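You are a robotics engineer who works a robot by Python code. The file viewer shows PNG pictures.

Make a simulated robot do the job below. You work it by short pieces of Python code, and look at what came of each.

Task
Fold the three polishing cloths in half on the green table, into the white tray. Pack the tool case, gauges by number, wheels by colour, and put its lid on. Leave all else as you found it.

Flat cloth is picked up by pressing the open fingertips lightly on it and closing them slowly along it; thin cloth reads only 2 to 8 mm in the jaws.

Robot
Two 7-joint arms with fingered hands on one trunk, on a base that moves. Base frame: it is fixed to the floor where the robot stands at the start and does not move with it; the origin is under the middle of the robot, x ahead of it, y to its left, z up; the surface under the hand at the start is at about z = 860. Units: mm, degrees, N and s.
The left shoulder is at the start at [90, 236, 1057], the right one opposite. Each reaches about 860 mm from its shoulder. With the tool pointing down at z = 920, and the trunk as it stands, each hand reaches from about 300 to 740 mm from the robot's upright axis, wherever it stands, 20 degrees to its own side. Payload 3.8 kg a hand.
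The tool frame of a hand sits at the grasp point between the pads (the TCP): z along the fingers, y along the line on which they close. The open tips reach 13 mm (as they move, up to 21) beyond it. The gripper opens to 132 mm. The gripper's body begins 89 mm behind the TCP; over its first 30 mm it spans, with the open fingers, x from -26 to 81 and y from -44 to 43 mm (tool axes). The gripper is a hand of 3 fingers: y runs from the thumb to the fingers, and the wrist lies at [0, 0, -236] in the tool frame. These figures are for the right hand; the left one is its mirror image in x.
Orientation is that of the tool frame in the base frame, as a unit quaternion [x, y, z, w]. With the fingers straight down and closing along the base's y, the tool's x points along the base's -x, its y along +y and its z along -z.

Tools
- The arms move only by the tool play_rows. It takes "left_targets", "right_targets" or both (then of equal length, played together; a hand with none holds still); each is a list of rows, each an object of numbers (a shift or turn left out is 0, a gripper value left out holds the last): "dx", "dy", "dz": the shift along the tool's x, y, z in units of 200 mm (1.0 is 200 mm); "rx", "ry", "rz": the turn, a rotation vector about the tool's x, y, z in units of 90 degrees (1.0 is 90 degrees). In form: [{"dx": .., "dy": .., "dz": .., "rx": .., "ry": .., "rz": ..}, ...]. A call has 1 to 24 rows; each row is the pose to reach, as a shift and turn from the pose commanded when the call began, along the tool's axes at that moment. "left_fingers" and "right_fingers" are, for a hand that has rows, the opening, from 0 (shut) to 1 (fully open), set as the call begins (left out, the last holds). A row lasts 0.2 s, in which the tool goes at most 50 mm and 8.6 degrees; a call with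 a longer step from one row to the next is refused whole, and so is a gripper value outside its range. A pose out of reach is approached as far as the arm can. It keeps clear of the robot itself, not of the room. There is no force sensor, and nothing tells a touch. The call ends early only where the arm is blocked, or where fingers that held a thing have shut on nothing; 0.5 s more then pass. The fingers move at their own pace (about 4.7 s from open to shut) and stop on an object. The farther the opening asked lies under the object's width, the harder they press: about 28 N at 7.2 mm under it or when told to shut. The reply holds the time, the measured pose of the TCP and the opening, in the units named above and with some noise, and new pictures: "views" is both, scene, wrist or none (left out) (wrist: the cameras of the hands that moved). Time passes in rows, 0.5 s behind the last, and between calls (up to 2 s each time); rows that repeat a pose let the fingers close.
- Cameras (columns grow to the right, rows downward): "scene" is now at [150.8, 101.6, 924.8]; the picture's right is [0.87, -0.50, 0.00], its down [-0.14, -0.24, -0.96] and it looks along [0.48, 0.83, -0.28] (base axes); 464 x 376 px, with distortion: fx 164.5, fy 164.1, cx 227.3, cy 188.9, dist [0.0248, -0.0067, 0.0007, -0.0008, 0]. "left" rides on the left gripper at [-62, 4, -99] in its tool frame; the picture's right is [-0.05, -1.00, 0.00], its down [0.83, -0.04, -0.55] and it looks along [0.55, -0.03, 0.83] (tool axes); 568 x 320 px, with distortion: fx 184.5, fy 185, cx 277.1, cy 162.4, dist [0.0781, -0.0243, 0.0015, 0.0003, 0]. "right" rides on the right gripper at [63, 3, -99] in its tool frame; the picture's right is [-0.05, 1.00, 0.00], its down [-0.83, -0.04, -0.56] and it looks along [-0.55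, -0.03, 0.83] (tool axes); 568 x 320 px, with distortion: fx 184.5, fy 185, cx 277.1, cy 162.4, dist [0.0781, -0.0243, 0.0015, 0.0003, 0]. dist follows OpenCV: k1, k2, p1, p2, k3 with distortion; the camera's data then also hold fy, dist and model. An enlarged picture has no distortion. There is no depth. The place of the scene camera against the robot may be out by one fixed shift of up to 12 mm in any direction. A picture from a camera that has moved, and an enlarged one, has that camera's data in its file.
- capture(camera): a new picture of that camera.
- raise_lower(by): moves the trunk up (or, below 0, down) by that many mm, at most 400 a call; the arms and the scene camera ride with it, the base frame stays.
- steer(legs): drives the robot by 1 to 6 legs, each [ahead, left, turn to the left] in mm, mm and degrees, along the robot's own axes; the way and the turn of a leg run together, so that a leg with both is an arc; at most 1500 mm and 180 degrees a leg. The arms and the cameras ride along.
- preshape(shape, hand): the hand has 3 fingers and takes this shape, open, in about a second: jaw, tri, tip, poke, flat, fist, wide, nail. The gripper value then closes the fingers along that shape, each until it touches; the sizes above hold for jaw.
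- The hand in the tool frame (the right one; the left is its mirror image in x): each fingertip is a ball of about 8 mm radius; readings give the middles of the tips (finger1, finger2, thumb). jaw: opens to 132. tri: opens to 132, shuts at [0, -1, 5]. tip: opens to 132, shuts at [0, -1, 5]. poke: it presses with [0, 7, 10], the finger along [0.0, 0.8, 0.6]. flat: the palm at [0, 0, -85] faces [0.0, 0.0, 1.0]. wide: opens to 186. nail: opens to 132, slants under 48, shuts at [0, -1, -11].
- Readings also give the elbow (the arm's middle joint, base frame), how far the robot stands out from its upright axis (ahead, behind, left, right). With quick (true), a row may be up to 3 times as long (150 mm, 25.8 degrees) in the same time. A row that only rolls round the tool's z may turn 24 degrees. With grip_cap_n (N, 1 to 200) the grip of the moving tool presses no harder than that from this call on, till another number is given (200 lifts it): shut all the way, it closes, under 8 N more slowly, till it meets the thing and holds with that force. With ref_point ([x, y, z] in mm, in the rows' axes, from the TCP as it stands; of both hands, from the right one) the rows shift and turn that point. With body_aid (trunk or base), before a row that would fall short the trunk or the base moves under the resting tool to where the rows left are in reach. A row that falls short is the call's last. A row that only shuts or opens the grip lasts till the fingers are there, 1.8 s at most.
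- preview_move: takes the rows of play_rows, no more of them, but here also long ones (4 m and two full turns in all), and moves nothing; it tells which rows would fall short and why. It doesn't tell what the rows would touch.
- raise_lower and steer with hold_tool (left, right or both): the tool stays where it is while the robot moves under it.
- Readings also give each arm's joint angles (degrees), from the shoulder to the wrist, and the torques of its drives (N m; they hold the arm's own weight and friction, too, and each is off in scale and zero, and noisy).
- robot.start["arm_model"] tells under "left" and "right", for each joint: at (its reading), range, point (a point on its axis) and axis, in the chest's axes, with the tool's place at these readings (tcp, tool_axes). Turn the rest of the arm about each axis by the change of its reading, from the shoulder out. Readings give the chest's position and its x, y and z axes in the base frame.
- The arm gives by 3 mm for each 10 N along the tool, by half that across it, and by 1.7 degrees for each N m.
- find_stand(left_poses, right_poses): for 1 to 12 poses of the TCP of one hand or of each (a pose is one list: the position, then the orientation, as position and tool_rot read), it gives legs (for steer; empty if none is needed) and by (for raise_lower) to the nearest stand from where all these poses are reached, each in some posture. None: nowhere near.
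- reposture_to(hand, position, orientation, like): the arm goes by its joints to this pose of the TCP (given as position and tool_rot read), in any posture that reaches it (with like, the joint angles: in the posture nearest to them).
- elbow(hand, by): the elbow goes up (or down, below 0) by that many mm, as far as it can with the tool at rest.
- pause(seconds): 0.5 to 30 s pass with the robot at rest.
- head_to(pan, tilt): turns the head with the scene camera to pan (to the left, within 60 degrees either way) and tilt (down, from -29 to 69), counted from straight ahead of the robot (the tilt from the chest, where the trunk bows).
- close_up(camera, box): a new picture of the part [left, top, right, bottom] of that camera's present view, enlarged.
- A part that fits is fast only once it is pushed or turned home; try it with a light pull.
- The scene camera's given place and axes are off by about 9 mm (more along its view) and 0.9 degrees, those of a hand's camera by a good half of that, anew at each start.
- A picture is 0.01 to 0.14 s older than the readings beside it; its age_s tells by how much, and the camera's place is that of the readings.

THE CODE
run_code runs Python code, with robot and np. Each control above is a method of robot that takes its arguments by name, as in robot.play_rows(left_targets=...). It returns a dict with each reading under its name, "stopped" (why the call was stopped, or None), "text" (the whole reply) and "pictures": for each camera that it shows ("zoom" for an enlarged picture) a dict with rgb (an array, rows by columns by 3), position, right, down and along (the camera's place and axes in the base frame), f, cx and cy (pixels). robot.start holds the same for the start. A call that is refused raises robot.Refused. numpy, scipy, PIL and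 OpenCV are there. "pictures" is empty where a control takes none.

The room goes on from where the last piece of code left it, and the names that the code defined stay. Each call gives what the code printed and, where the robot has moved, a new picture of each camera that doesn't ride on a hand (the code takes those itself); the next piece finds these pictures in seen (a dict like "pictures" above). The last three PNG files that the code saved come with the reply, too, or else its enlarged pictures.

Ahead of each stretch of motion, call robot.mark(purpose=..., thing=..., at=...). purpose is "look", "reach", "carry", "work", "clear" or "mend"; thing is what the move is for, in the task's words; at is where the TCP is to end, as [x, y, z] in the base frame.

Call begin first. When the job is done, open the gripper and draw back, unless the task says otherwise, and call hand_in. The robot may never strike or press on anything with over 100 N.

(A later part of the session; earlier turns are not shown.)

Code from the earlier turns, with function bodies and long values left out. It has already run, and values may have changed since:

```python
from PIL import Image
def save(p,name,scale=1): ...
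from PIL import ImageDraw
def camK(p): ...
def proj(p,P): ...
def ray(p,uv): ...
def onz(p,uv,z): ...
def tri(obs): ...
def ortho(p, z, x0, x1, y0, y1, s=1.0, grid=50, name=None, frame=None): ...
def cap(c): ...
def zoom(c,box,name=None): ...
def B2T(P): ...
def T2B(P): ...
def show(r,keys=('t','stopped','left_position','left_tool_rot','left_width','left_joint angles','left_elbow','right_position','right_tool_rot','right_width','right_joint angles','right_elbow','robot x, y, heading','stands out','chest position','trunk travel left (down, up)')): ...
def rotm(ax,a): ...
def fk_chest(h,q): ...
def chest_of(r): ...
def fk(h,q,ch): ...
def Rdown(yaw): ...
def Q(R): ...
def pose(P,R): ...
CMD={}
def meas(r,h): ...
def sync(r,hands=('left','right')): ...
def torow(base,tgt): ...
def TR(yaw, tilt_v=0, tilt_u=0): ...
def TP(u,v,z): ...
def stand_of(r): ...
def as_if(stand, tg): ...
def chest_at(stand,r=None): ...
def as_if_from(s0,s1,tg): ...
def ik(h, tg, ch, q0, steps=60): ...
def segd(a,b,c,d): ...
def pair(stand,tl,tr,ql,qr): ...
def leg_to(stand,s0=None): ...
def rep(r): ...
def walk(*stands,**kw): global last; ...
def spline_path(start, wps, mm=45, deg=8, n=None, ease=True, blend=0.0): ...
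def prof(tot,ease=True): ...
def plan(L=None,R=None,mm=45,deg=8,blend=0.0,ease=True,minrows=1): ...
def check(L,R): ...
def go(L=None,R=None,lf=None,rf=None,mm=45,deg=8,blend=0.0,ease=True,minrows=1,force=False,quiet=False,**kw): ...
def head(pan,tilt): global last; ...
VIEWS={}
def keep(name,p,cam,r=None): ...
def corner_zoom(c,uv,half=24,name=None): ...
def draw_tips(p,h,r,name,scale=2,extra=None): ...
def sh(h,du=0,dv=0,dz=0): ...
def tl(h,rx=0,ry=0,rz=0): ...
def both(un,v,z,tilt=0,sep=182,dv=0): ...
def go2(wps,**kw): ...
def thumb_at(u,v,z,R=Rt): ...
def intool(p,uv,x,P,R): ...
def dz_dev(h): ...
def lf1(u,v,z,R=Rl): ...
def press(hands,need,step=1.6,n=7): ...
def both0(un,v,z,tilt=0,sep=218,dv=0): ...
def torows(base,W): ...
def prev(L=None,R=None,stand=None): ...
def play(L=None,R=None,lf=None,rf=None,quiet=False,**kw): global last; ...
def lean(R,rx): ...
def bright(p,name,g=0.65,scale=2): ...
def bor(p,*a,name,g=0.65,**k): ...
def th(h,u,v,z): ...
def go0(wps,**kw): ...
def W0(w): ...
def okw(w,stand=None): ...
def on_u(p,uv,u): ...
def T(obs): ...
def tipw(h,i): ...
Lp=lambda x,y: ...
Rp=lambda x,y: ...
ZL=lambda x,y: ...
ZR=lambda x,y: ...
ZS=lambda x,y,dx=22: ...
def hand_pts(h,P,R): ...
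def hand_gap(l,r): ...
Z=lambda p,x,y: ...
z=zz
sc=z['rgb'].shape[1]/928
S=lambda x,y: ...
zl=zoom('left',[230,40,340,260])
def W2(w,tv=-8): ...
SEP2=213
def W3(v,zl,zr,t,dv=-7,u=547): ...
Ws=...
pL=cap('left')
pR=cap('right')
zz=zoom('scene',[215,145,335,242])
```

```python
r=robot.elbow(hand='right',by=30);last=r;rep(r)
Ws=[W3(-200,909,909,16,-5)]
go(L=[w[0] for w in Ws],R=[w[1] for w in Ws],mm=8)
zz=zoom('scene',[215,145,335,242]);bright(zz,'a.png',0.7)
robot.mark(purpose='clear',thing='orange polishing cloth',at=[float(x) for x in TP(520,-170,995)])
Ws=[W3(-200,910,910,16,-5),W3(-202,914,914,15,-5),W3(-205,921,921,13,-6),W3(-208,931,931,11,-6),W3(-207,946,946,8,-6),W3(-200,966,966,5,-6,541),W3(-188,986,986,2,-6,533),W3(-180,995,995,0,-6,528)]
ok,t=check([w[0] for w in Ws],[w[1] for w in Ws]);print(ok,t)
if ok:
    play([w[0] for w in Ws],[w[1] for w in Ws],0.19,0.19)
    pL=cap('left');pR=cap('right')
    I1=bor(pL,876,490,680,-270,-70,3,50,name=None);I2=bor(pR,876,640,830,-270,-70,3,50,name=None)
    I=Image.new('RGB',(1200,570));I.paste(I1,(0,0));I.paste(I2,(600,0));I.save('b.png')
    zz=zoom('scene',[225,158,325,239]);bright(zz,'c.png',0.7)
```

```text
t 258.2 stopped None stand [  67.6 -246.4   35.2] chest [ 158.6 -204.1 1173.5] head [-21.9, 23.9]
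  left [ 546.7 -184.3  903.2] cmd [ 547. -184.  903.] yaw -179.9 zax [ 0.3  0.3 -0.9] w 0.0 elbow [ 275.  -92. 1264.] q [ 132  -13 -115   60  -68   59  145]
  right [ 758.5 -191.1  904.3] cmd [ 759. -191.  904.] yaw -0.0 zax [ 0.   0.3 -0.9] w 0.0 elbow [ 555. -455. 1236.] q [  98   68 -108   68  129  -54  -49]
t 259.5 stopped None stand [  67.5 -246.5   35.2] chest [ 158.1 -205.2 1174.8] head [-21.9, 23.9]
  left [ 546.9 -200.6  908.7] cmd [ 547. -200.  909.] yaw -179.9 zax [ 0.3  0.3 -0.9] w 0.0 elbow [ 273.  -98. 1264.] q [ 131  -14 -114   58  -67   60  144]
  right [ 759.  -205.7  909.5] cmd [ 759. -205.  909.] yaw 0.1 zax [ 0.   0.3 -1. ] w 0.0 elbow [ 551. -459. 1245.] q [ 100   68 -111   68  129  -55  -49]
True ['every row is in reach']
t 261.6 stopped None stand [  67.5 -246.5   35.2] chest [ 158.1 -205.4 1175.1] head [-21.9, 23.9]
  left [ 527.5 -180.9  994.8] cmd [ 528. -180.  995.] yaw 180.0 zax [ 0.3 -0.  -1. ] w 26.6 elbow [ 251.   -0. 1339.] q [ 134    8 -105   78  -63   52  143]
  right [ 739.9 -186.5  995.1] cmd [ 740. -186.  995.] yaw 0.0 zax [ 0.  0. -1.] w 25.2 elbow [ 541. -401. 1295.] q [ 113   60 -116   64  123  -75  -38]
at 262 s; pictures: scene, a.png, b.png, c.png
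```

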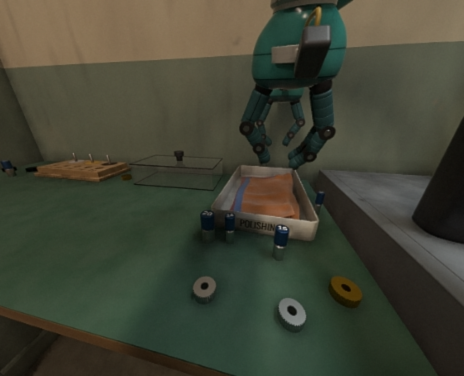

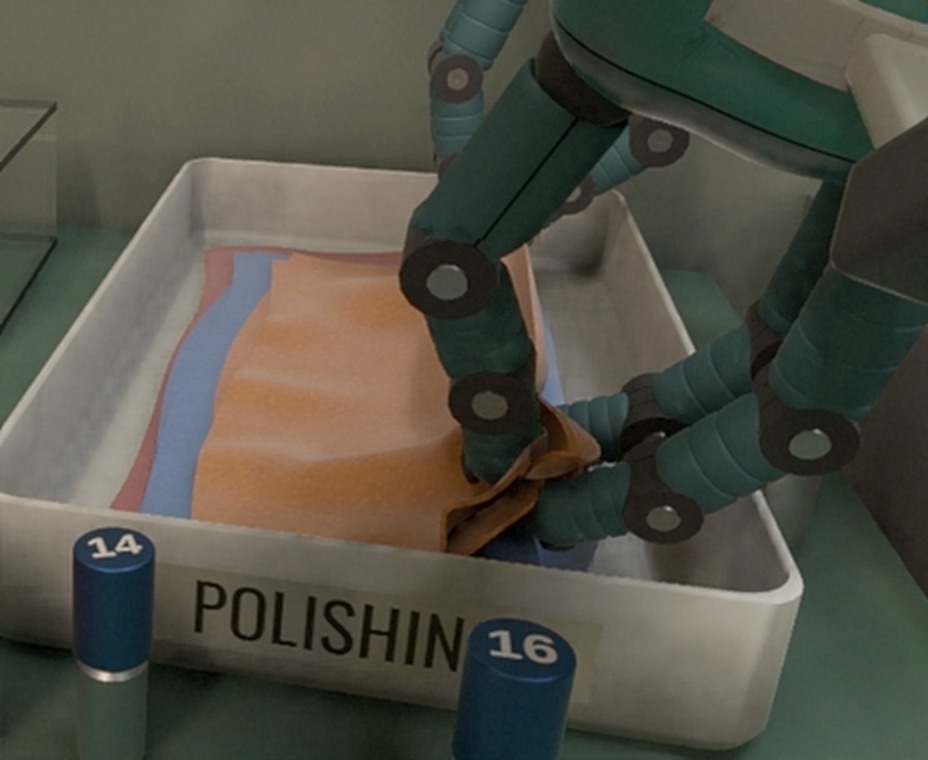

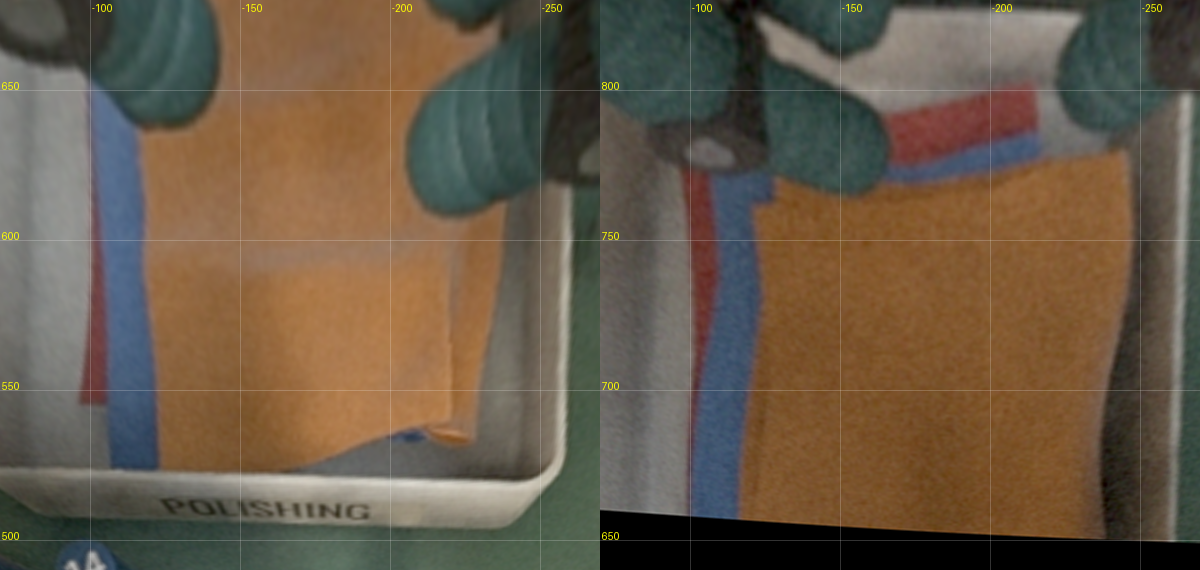

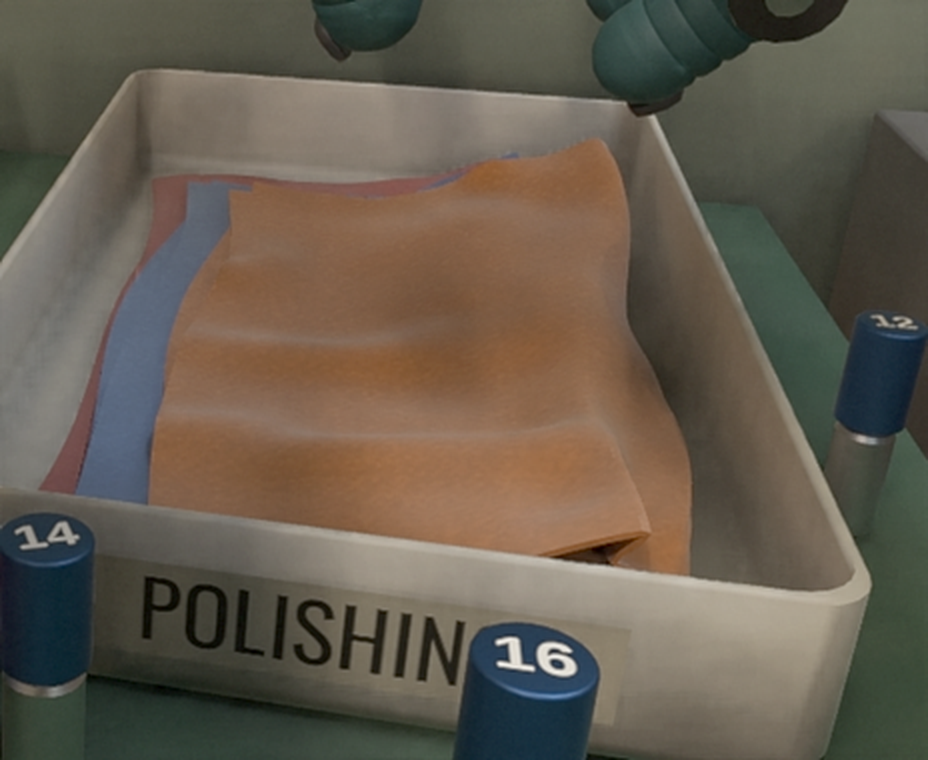

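```python
V=VIEWS
Z=lambda p,x,y:(p,((x+.5)*p['rgb'].shape[1]/(1136 if p['rgb'].shape[1]==568 else 928)-.5,(y+.5)*p['rgb'].shape[1]/(1136 if p['rgb'].shape[1]==568 else 928)-.5))
print('h16',T([Z(V['zA1'],419,338),Z(V['zB1'],746,352)]))
print('h14',T([Z(V['zA1'],633,321),Z(V['zB1'],921,315)]))
bright(V['zD2'],'a.png',0.7)
bor(V['zA1'],894,660,800,400,560,6,20,name='b.png');bor(V['zB1'],894,640,780,310,500,6,20,name='c.png')
```

```text
h16 (array([686.4, 439.2, 896.9]), [0.1, 0.1])
h14 (array([685.7, 480.7, 897.2]), [0.1, 0.1])
at 262 s; pictures: a.png, b.png, c.png
```

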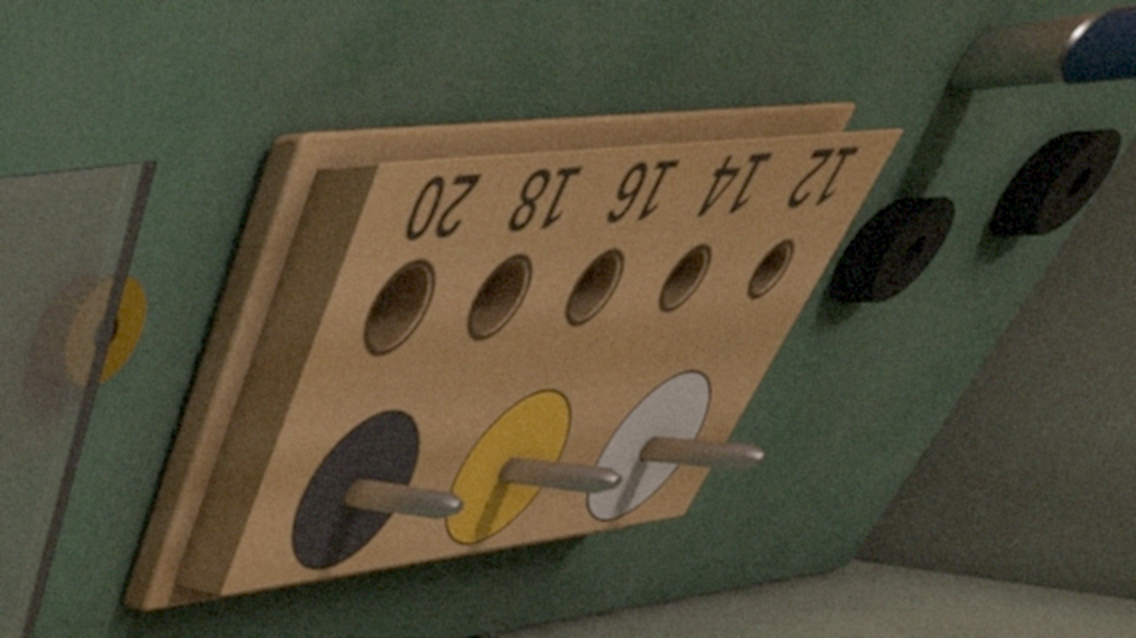

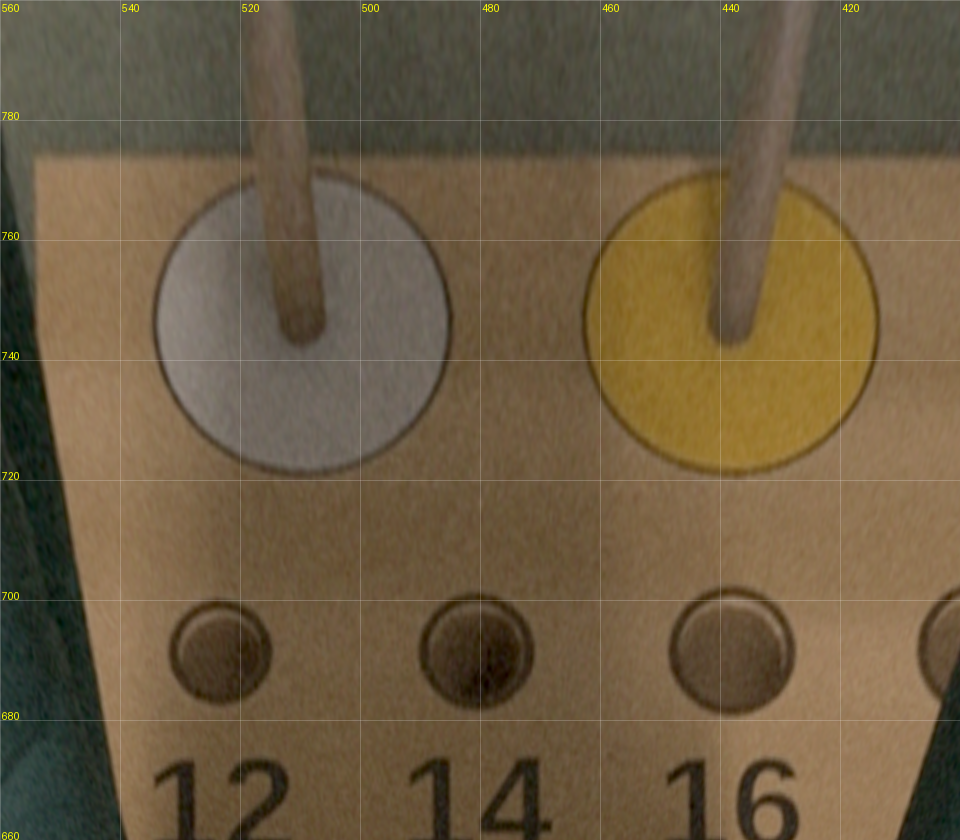

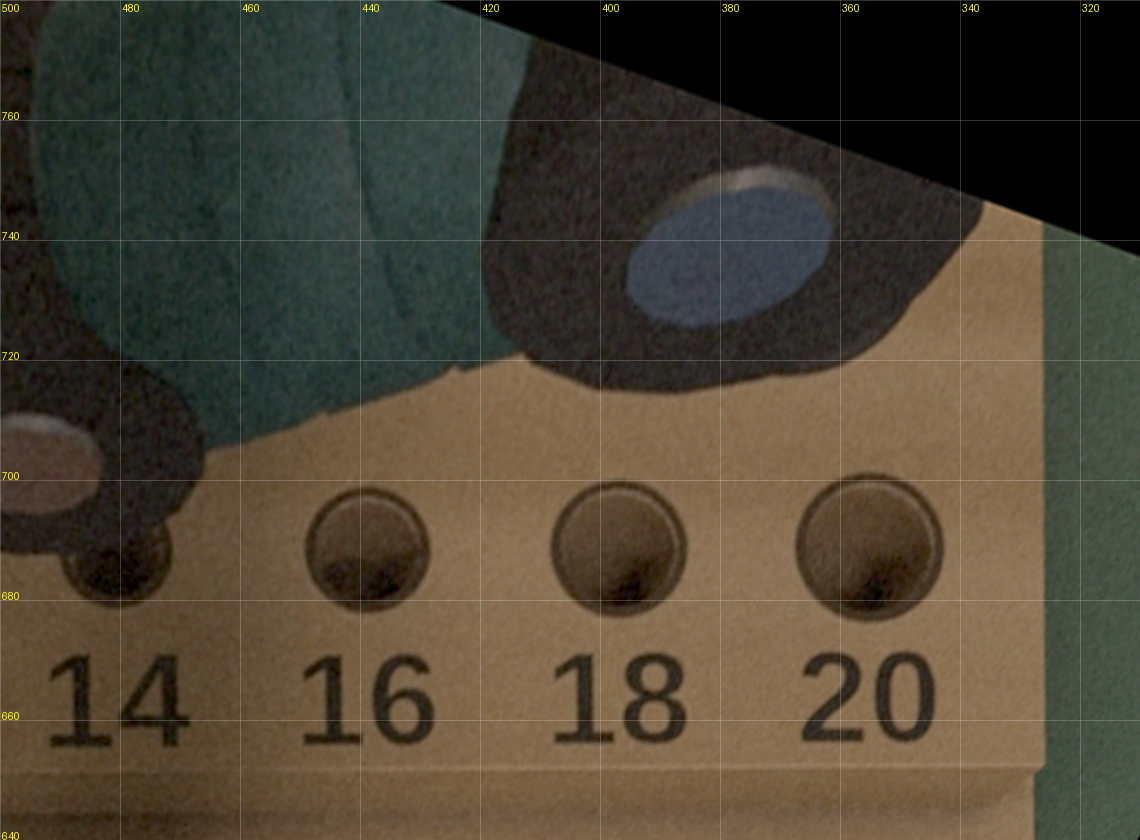

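```python
def onzT(o,z): return B2T(onz(o[0],[o[1]],z)[0]).round(1)
print('h12',onzT(Z(V['zA1'],846,304),897),'h18',onzT(Z(V['zB1'],559,390),897),'h20',onzT(Z(V['zB1'],361,430),897))
print('white',onzT(Z(V['zA1'],767,441),897),'yellow',onzT(Z(V['zA1'],458,465),897))
print('white top',T([Z(V['zA1'],794,603),Z(V['zD2'],763,455)]),'yellow top',T([Z(V['zA1'],445,630),Z(V['zD2'],621,479)]),'h16',T([Z(V['zA1'],419,338),Z(V['zD2'],594,287)]))
print('g18',T([Z(V['zA2'],657,393),Z(V['zB2'],500,296)]))
print('blk2',onzT(Z(V['zB2'],782,378),875),'yel',onzT(Z(V['zA3'],358,382),875),onzT((V['RB'],(149/2,355/2)),875))
print(last['stands out'])
HOLE={12:(686,522),14:(686,480.7),16:(686,439.3),18:(686,397.9),20:(686,356.5)}
SP={'white':(740,509),'yellow':(740,439.3),'black':(740,369.5)}
def reach(stand,h,P,R,q0):
    q,e,pts=ik(h,(TP(*P),R),chest_at(stand),q0,steps=120);return q,e,pts
qR0=np.array([100,50,-100,70,110,-75,0.]);qL0=np.array([120,30,-100,70,-70,75,60.])
def survey(stand):
    print('stand',stand)
    for h,name,P,y,q0 in [('right','h12',(686,522,960),-90,qR0),('right','white',(740,509,950),-25,qR0),('right','white lo',(740,509,911),-25,qR0),('right','y425',(425,-266,877),-90,qR0),('right','w387',(387,-203,877),-90,qR0),('right','g16',(463,-188,911),-90,qR0),
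        ('left','h18',(686,398,960),90,qL0),('left','black',(740,369,950),150,qL0),('left','b665',(665,722,877),150,qL0),('left','b690',(690,640,877),150,qL0)]:
        q,e,pts=reach(stand,h,P,TR(y),q0);print('  ',h,name,'err %.0f'%e,q.round(0),'elb',pts[3].round(0),'sh',pts[1].round(0))
survey((175,370,10))
```

```text
h12 [685.9 522.  897. ] h18 [686.4 397.7 897. ] h20 [686.5 356.5 897. ]
white [738.3 508.8 897. ] yellow [738.1 439.4 897. ]
white top (array([746.8, 510.1, 926.4]), [1.9, 1.9]) yellow top (array([746.9, 438.7, 926.8]), [2.6, 2.6]) h16 (array([694.5, 438.5, 894.9]), [2.6, 2.6])
g18 (array([630.6, 634. , 915.7]), [0.3, 0.3])
blk2 [670.5 720.  875. ] yel [692.7 261.2 875. ] [689.9 263.8 875. ]
[630.0, 280.0, 310.0, 470.0]
stand (175, 370, 10)
   right h12 err 0 [114.  17. -99.  56. 116. -76.  67.] elb [ 547.  264. 1255.] sh [ 252.  144. 1195.]
   right white err 0 [108.  11. -94.  35. 111. -83. -11.] elb [ 542.  286. 1214.] sh [ 252.  144. 1193.]
   right white lo err 0 [105.   9. -95.  33. 110. -80. -12.] elb [ 541.  290. 1191.] sh [ 253.  143. 1192.]
   right y425 err 0 [  92.  134. -124.   99.  107.  -55.  -17.] elb [ 196. -164. 1276.] sh [ 253.  142. 1188.]
   right w387 err 0 [  90.  144. -122.  117.   96.  -55.   -6.] elb [ 145. -149. 1281.] sh [ 253.  142. 1187.]
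   right g16 err 0 [  95.  135. -115.  113.   99.  -64.    1.] elb [ 193. -164. 1275.] sh [ 253.  142. 1189.]
   left h18 err 0 [114.  20. -97.  64. -66.  75.  52.] elb [ 487.  612. 1261.] sh [ 170.  606. 1195.]
   left black err 0 [ 112.    1. -101.   27.  -59.   82.   94.] elb [ 481.  516. 1213.] sh [ 170.  606. 1195.]
   left b665 err 0 [ 103.   57. -111.   80.  -69.   61.   86.] elb [ 414.  813. 1247.] sh [ 170.  607. 1192.]
   left b690 err 0 [ 105.   46. -110.   76.  -68.   62.   93.] elb [ 450.  763. 1242.] sh [ 170.  607. 1192.]
at 262 s; pictures: none, as the robot has not moved
```

```python
zl=zoom('left',[225,110,345,190]);zr=zoom('right',[215,105,335,185])
def tips_overlay(p,h,name,g=0.55,r=8):
    im=np.clip((np.asarray(p['rgb'])/255.)**g*255,0,255).astype(np.uint8);I=Image.fromarray(im).resize((im.shape[1]*2,im.shape[0]*2),Image.LANCZOS);d=ImageDraw.Draw(I)
    P,R=meas(last,h);c=np.array(p['position'],float)
    for t in last[h+'_fingertips']:
        X=P+R@np.array(t);w=(X-c)/np.linalg.norm(X-c);a=np.cross(w,[1,0,0]);a/=np.linalg.norm(a);b=np.cross(w,a)
        q=(proj(p,[X+r*(np.cos(t)*a+np.sin(t)*b) for t in np.linspace(0,6.284,40)])+.5)*2
        d.line([tuple(x) for x in q],fill='yellow');print(h,t,((proj(p,X)[0]+.5)*2).round(0))
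    I.save(name)
tips_overlay(zl,'left','a.png');tips_overlay(zr,'right','b.png')
```

```text
left [-12.5, 20.6, 4.6] [236. 187.]
left [12.5, 21.3, 5.2] [243. 449.]
left [0.1, -21.9, 3.6] [766. 358.]
right [12.3, 20.8, 5.5] [843. 234.]
right [-12.3, 20.0, 4.7] [823. 500.]
right [-0.8, -21.4, 3.7] [322. 415.]
at 262 s; pictures: a.png, b.png
```

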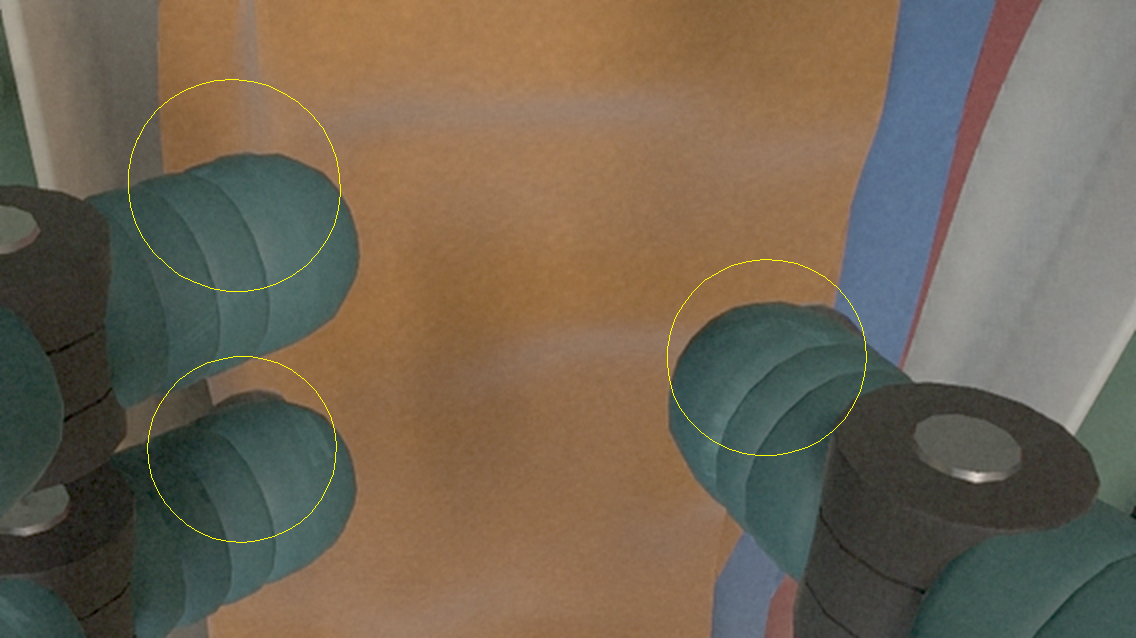

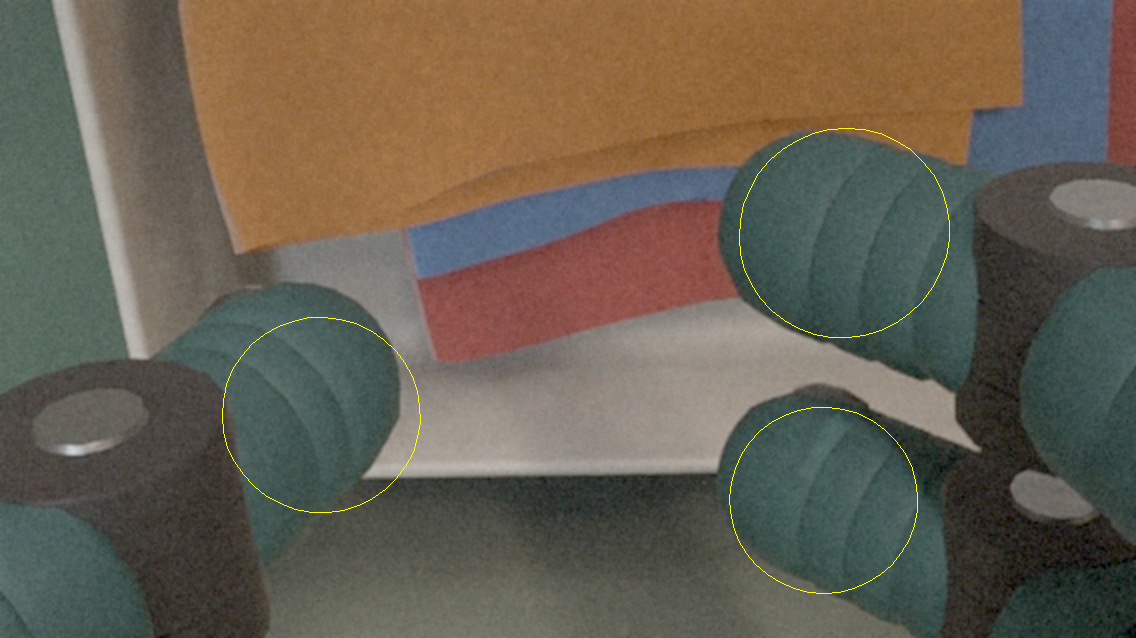

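```python
COR={'left':(-1.0,-4.3),'right':(1.4,1.1)}
def fix(p,h):
    q=dict(p);P,R=meas(last,h)
    rt={'left':np.array([-0.05,-1,0]),'right':np.array([-0.05,1,0])}[h];dn={'left':np.array([0.83,-0.04,-0.55]),'right':np.array([-0.83,-0.04,-0.56])}[h]
    q['position']=np.array(p['position'],float)+R@(COR[h][0]*rt+COR[h][1]*dn);q['h']=h;q['tool']=(P,R);return q
def hcap(h): return fix(cap(h),h)
def hzoom(h,box): return fix(zoom(h,box),h)
def look_at(h,X,half=30):
    # enlarged picture of hand camera h around base point X
    p=hcap(h) if h!='scene' else cap('scene');uv=proj(p,X)[0];z=corner_zoom(h,uv,half);return fix(z,h) if h!='scene' else z
qR=np.array(last['right_joint angles']);ch=chest_at(stand_of(last))
for z_ in (958,911):
    q,e,pts=ik('right',(TP(599,-272,z_),TR(-90)),ch,qR);qR=q
    print(z_,e,q.round(0),pts[3].round(0),pts[5].round(0),'forearm-bottle',segd(pts[3],pts[5],np.array([520,-435,910.]),np.array([520,-435,1137.])),'upper',segd(pts[1],pts[3],np.array([520,-435,910.]),np.array([520,-435,1137.])))
```

```text
958 0.006057231531742494 [ 133.   78. -139.  112.  113.  -56.   74.] [ 502. -506. 1353.] [ 599. -272. 1194.] forearm-bottle 144.87427447496486 upper 202.20409908122934
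911 0.02495797588116896 [ 127.   75. -140.  111.  110.  -48.   76.] [ 516. -488. 1337.] [ 599. -272. 1147.] forearm-bottle 123.5500708523873 upper 185.06968338804586
at 262 s; pictures: none, as the robot has not moved
```

```python
robot.mark(purpose='reach',thing='gauges 12 and 20',at=[float(x) for x in TP(599,-272,911)])
Lw=[(TP(490,-110,985),TR(145,tilt_v=-5)),(TP(476,-79,948),TR(120))]
Rw=[(TP(640,-245,990),TR(-60)),(TP(599,-272,948),TR(-90))]
go(L=Lw,R=Rw,lf=0.29,rf=0.23,mm=35,deg=8.2,blend=1.0)
zl=look_at('left',TP(474,-80,915),45);zr=look_at('right',TP(601,-272,915),45)
bright(zl,'a.png',0.7);bright(zr,'b.png',0.7);pR=hcap('right');bright(pR,'c.png',0.7)
```

```text
t 264.5 stopped None stand [  67.5 -246.5   35.2] chest [ 158.2 -205.1 1174.7] head [-21.9, 23.9]
  left [475.9 -78.8 947. ] cmd [476. -79. 948.] yaw 119.9 zax [ 0. -0. -1.] w 38.1 elbow [ 248.   89. 1284.] q [ 119   19 -100   80  -66   68   72]
  right [ 598.3 -271.8  947.6] cmd [ 599. -272.  948.] yaw -90.0 zax [ 0.  0. -1.] w 29.6 elbow [ 513. -526. 1318.] q [ 121   82 -124  113  106  -62   78]
at 265 s; pictures: scene, a.png, b.png, c.png
```

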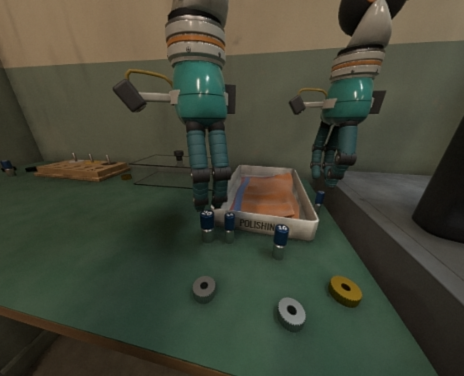

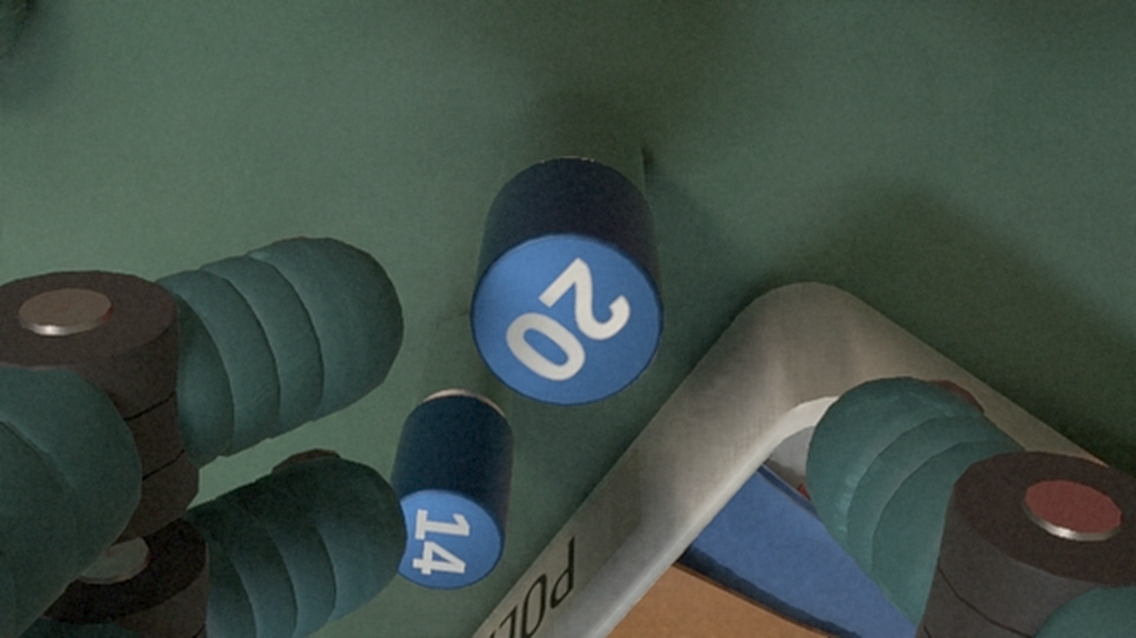

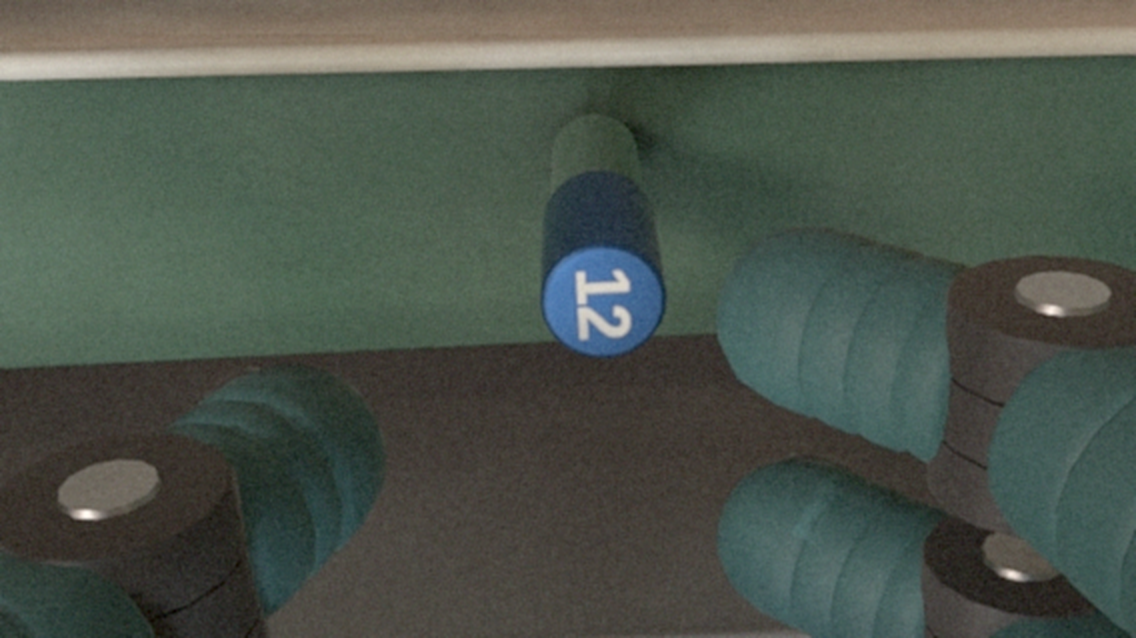

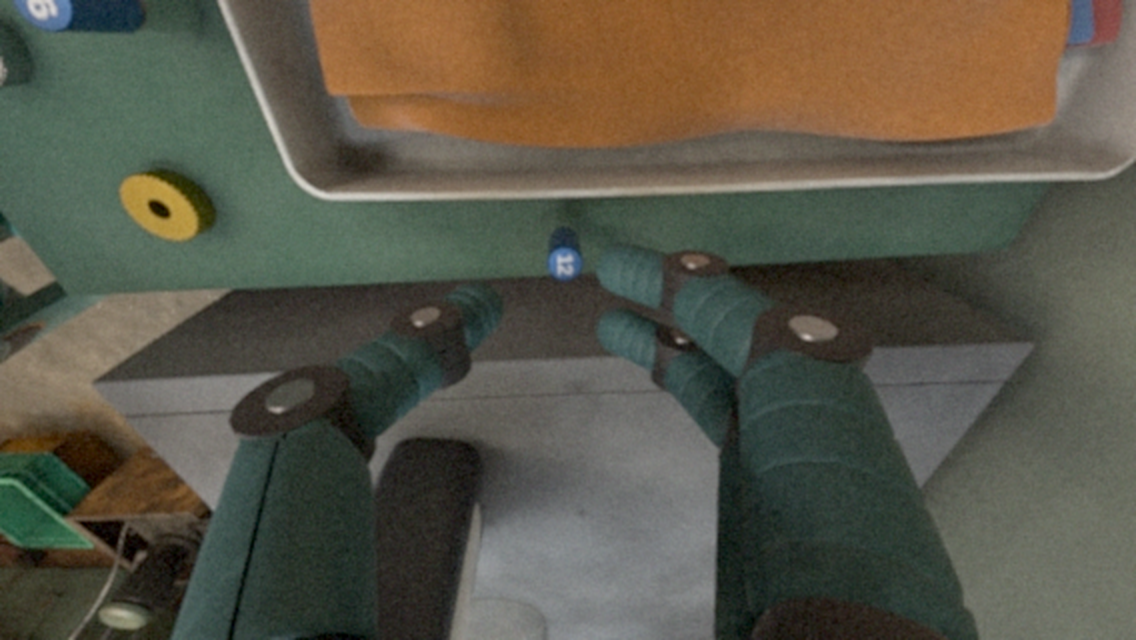

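```python
from scipy.optimize import least_squares
from scipy import ndimage as ndi
def fit_rim(p,c0,z,r0,name=None,sector=None,band=2.0,sign=0,chan=None,it=3,rfix=None,frame=None):
    # fit a level circle (table frame centre c0, height z, radius r0) to the strongest radial edges
    im=np.asarray(p['rgb']).astype(float)
    im=np.stack([ndi.gaussian_filter(im[...,k],1.0) for k in range(3)],-1);im=np.log(im+8)
    c=np.array(c0[:2],float);r=r0;ang=np.radians(np.arange(0,360,5.))
    if sector is not None: ang=np.radians(np.arange(sector[0],sector[1],4.))
    for k in range(it):
        rr=np.linspace(r-band,r+band,41);pts=[];w=[]
        for a in ang:
            X=np.stack([c[0]+rr*np.cos(a),c[1]+rr*np.sin(a),np.full(len(rr),z)],1);uv=proj(p,T2B(X))
            if (uv<1).any() or (uv[:,0]>im.shape[1]-2).any() or (uv[:,1]>im.shape[0]-2).any(): continue
            s=np.stack([ndi.map_coordinates(im[...,j],[uv[:,1],uv[:,0]],order=1) for j in range(3)],1);g=np.gradient(s,axis=0)
            g=np.linalg.norm(g,axis=1) if sign==0 else sign*(g.mean(1) if chan is None else g[:,chan])
            i=int(np.argmax(g[1:-1]))+1;pts.append(X[i,:2]);w.append(g[i])
        pts=np.array(pts)
        f=lambda x:np.linalg.norm(pts-x[:2],axis=1)-(x[2] if rfix is None else rfix)
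        o=least_squares(f,[c[0],c[1],r],loss='cauchy',f_scale=0.15);c=o.x[:2];r=o.x[2] if rfix is None else rfix;band=max(band*0.6,0.7)
    res=np.abs(f(o.x))
    if name:
        I=Image.fromarray(np.clip((np.asarray(p['rgb'])/255.)**0.6*255,0,255).astype(np.uint8));I=I.resize((I.width*2,I.height*2),Image.LANCZOS);d=ImageDraw.Draw(I)
        q=(proj(p,T2B(np.array([[c[0]+r*np.cos(a),c[1]+r*np.sin(a),z] for a in np.linspace(0,6.284,60)])))+.5)*2;d.line([tuple(x) for x in q],fill='red');I.save(name)
    return np.r_[c,z],r,float(np.mean(res<0.25))
def in_tool(h,XT):
    P,R=meas(last,h);return R.T@(T2B(np.array(XT,float))-P)
for h,p,uv,r0,nm in (('left',zl,(567,319),11,'a.png'),('right',zr,(603,301),7,'b.png')):
    c0=onzT(Z(p,*uv),915.5);c,r,q=fit_rim(p,c0,915.5,r0,nm,band=1.5)
    print(h,c0,c.round(1),'dia %.2f'%(2*r),q,'tool',in_tool(h,c).round(1))
zs=zoom('scene',[185,185,265,250]);bright(zs,'c.png',0.7)
```

```text
left [472.9 -79.8 915.5] [472.9 -80.2 915.5] dia 20.35 0.9027777777777778 tool [-0.3  3.3 31.5]
right [ 603.9 -270.   915.5] [ 603.9 -270.1  915.5] dia 12.81 0.9027777777777778 tool [ 1.7  5.3 32.1]
at 265 s; pictures: a.png, b.png, c.png
```

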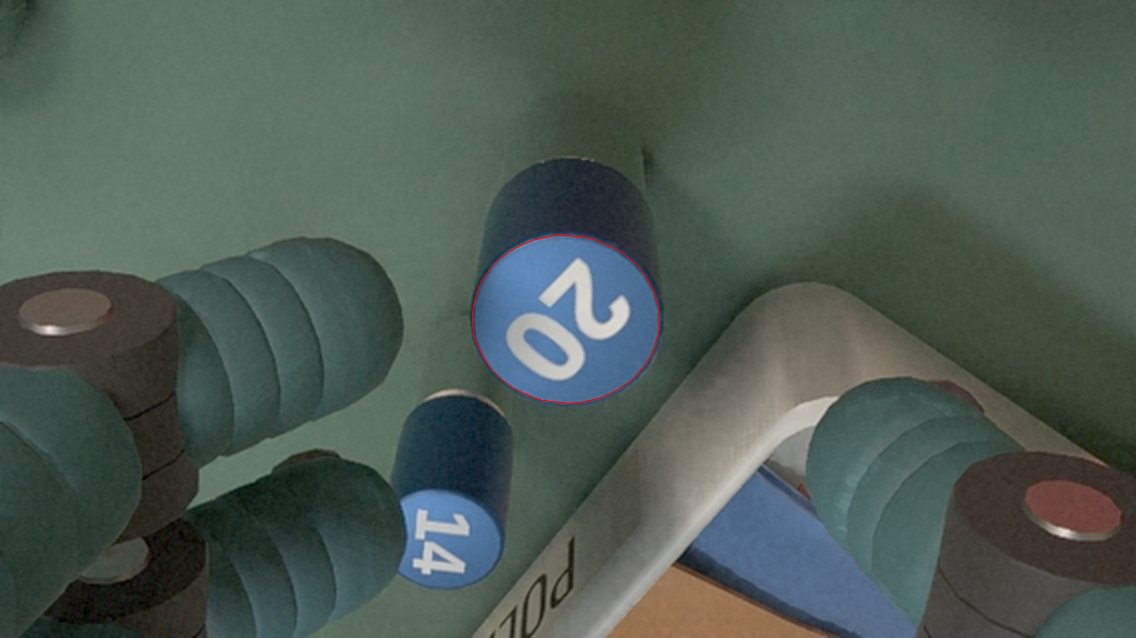

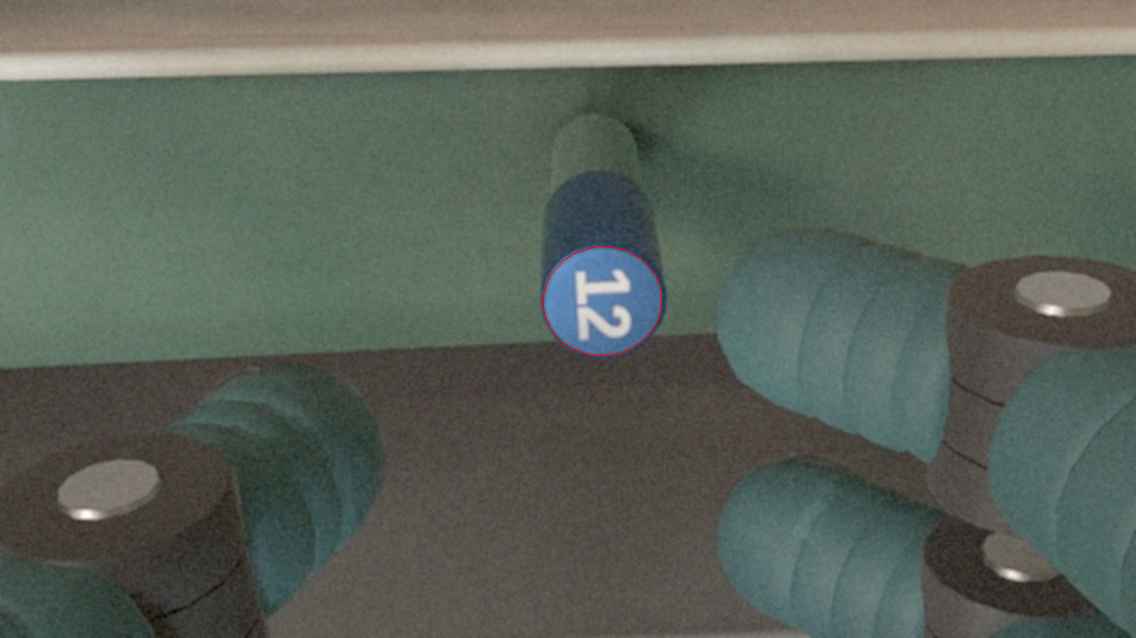

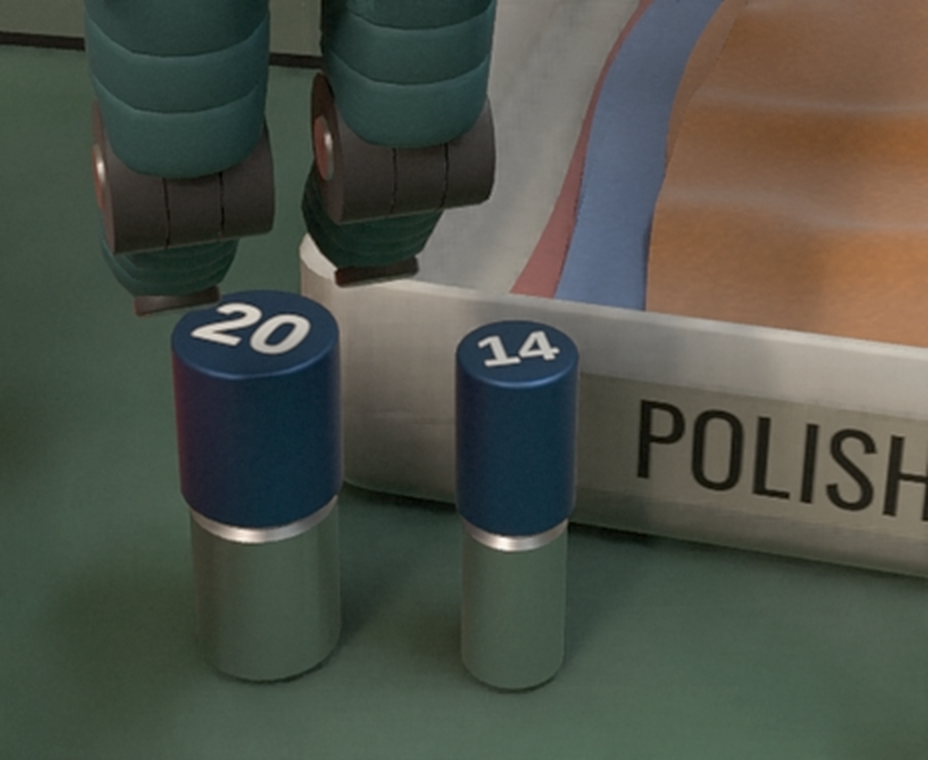

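```python
print('rim',onzT(Z(zr,590,66),902))
def y0_for(d): r=d/2+8; return (r-np.sqrt(r*r-144))/2
def target_for(h,XT,xy,z):
    # commanded pose that puts table point XT at tool (x,y)=xy, with the TCP at told height z
    P,R=meas(last,h);off=CMD[h][0]-P;X=T2B(np.array(XT,float));Rc=CMD[h][1]
    Pn=X-Rc@np.array([xy[0],xy[1],0]);Pn[2]=z;off[2]=0
    return Pn+off,Rc
tL=target_for('left',(472.9,-80.2,915.5),(0,y0_for(21)),912.5);tR=target_for('right',(603.9,-270.1,915.5),(0,y0_for(13)),912.5)
go(L=[(tL[0]+[0,0,18],tL[1]),tL],R=[(tR[0]+[0,0,18],tR[1]),tR],mm=14,blend=0.3)
zl=look_at('left',TP(474,-80,915),45);zr=look_at('right',TP(603,-270,915),45)
for h,p,c0,r0,nm in (('left',zl,(472.9,-80.2),10.2,'a.png'),('right',zr,(603.9,-270.1),6.4,'b.png')):
    c,r,q=fit_rim(p,c0,915.5,r0,nm,band=2)
    print(h,c.round(1),'dia %.2f'%(2*r),q,'tool',in_tool(h,c).round(1),last[h+'_fingertips'])
zs=zoom('scene',[180,175,345,260]);bright(zs,'c.png',0.7)
```

```text
rim [ 603.7 -248.6  902. ]
t 265.8 stopped None stand [  67.5 -246.5   35.2] chest [ 158.3 -205.2 1174.7] head [-21.9, 23.9]
  left [475.2 -80.  911.9] cmd [475.  -79.3 912.5] yaw 120.0 zax [ 0. -0. -1.] w 38.1 elbow [ 254.   88. 1265.] q [ 116   17 -102   79  -68   64   73]
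  right [ 601.1 -270.3  913. ] cmd [ 601.4 -270.3  912.5] yaw -89.8 zax [ 0.  0. -1.] w 29.6 elbow [ 523. -517. 1299.] q [ 114   81 -121  112  102  -58   79]
left [472.8 -79.4 915.5] dia 20.26 0.8055555555555556 tool [-1.8  1.8 -3.6] [[-12.2, 27.2, 5.0], [11.8, 27.2, 5.1], [-0.2, -27.9, 3.9]]
right [ 604.  -270.2  915.5] dia 12.86 0.9444444444444444 tool [ 0.1  3.  -2.5] [[12.0, 22.7, 5.1], [-11.7, 23.5, 5.4], [0.1, -23.5, 4.2]]
at 266 s; pictures: scene, a.png, b.png, c.png
```

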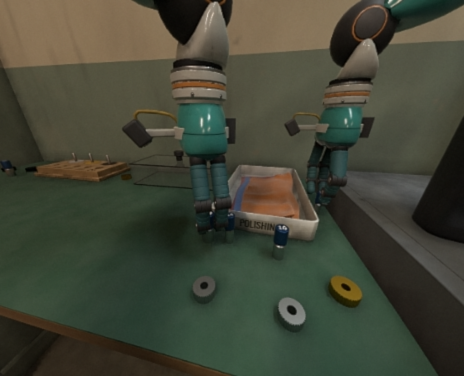

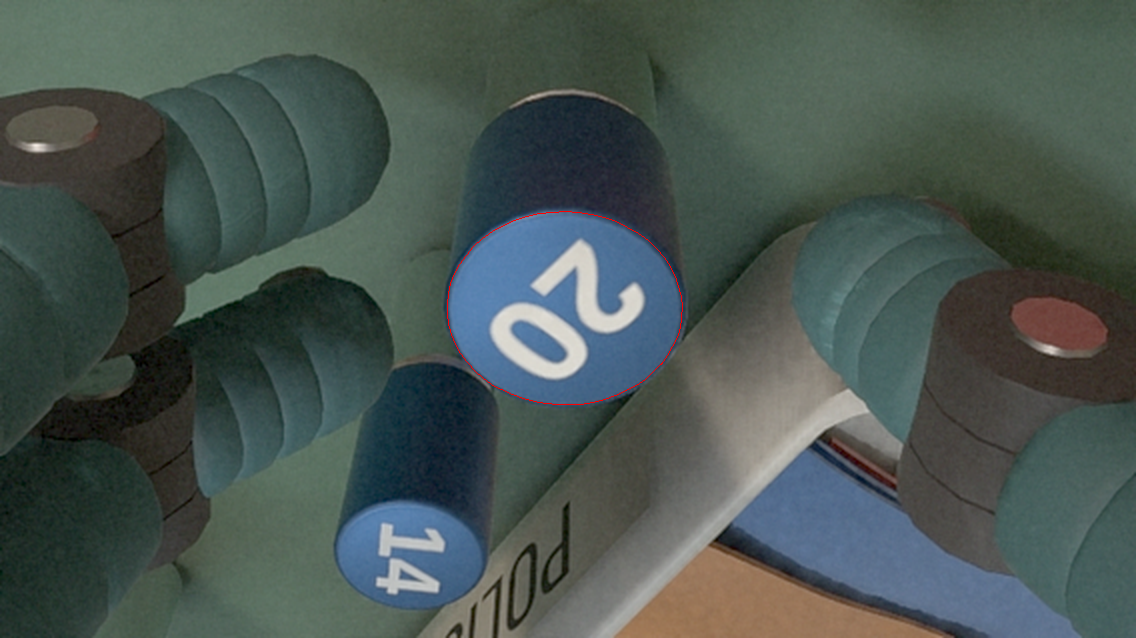

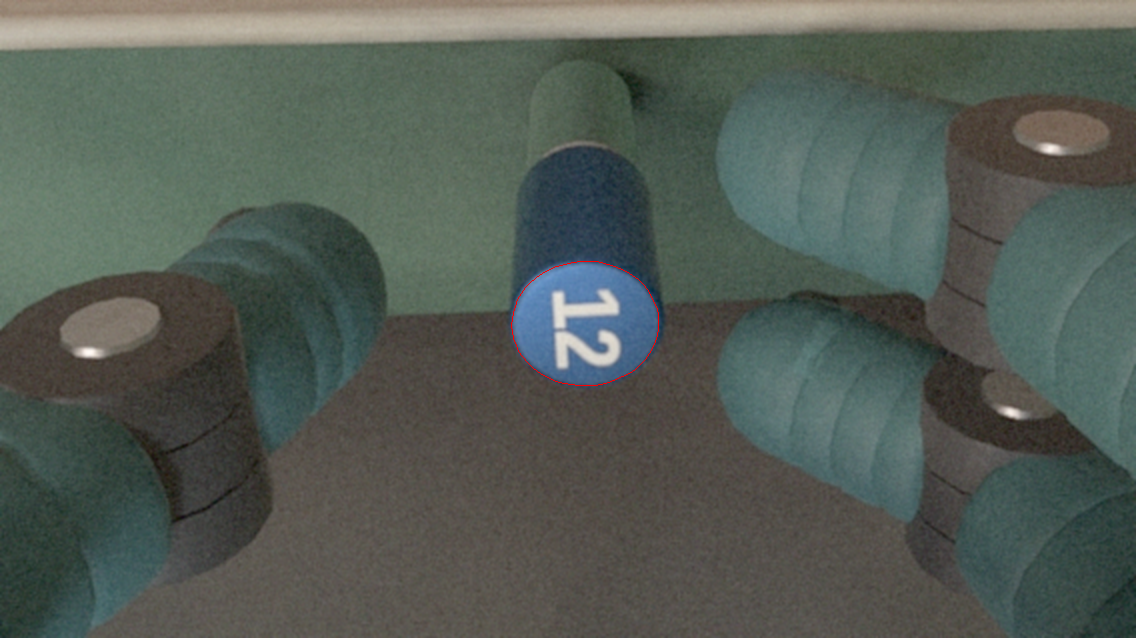

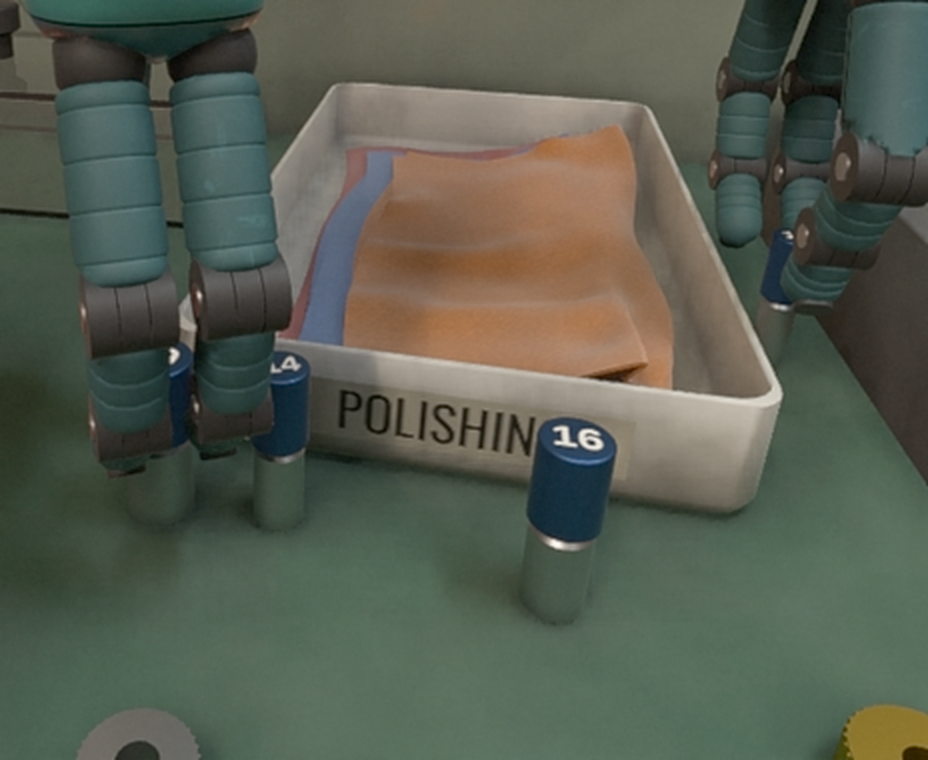

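```python
tL=(CMD['left'][0]+CMD['left'][1]@np.array([-1.3,0,0]),CMD['left'][1])
play(L=[tL]*2,R=[CMD['right']]*2,lf=0.0,rf=0.0,grip_cap_n=8)
print(last['left_fingertips'],last['right_fingertips'])
zl=look_at('left',TP(474,-80,905),45);zr=look_at('right',TP(603,-270,905),45)
bright(zl,'a.png',0.7);bright(zr,'b.png',0.7)
```

```text
t 266.7 stopped None stand [  67.5 -246.5   35.2] chest [ 158.2 -205.1 1174.7] head [-21.9, 23.9]
  left [474.7 -78.9 911.9] cmd [474.3 -78.2 912.5] yaw 120.1 zax [ 0. -0. -1.] w 18.5 elbow [ 254.   88. 1265.] q [ 116   17 -102   80  -68   64   73]
  right [ 601.1 -270.3  912.5] cmd [ 601.4 -270.3  912.5] yaw -89.8 zax [ 0.  0. -1.] w 6.7 elbow [ 524. -517. 1299.] q [ 114   81 -121  112  102  -58   79]
[[-11.8, 17.3, 5.1], [11.9, 18.1, 5.2], [-0.8, -16.7, 3.9]] [[12.5, 13.7, 5.2], [-12.3, 13.9, 4.5], [0.4, -11.5, 3.7]]
at 267 s; pictures: scene, a.png, b.png
```

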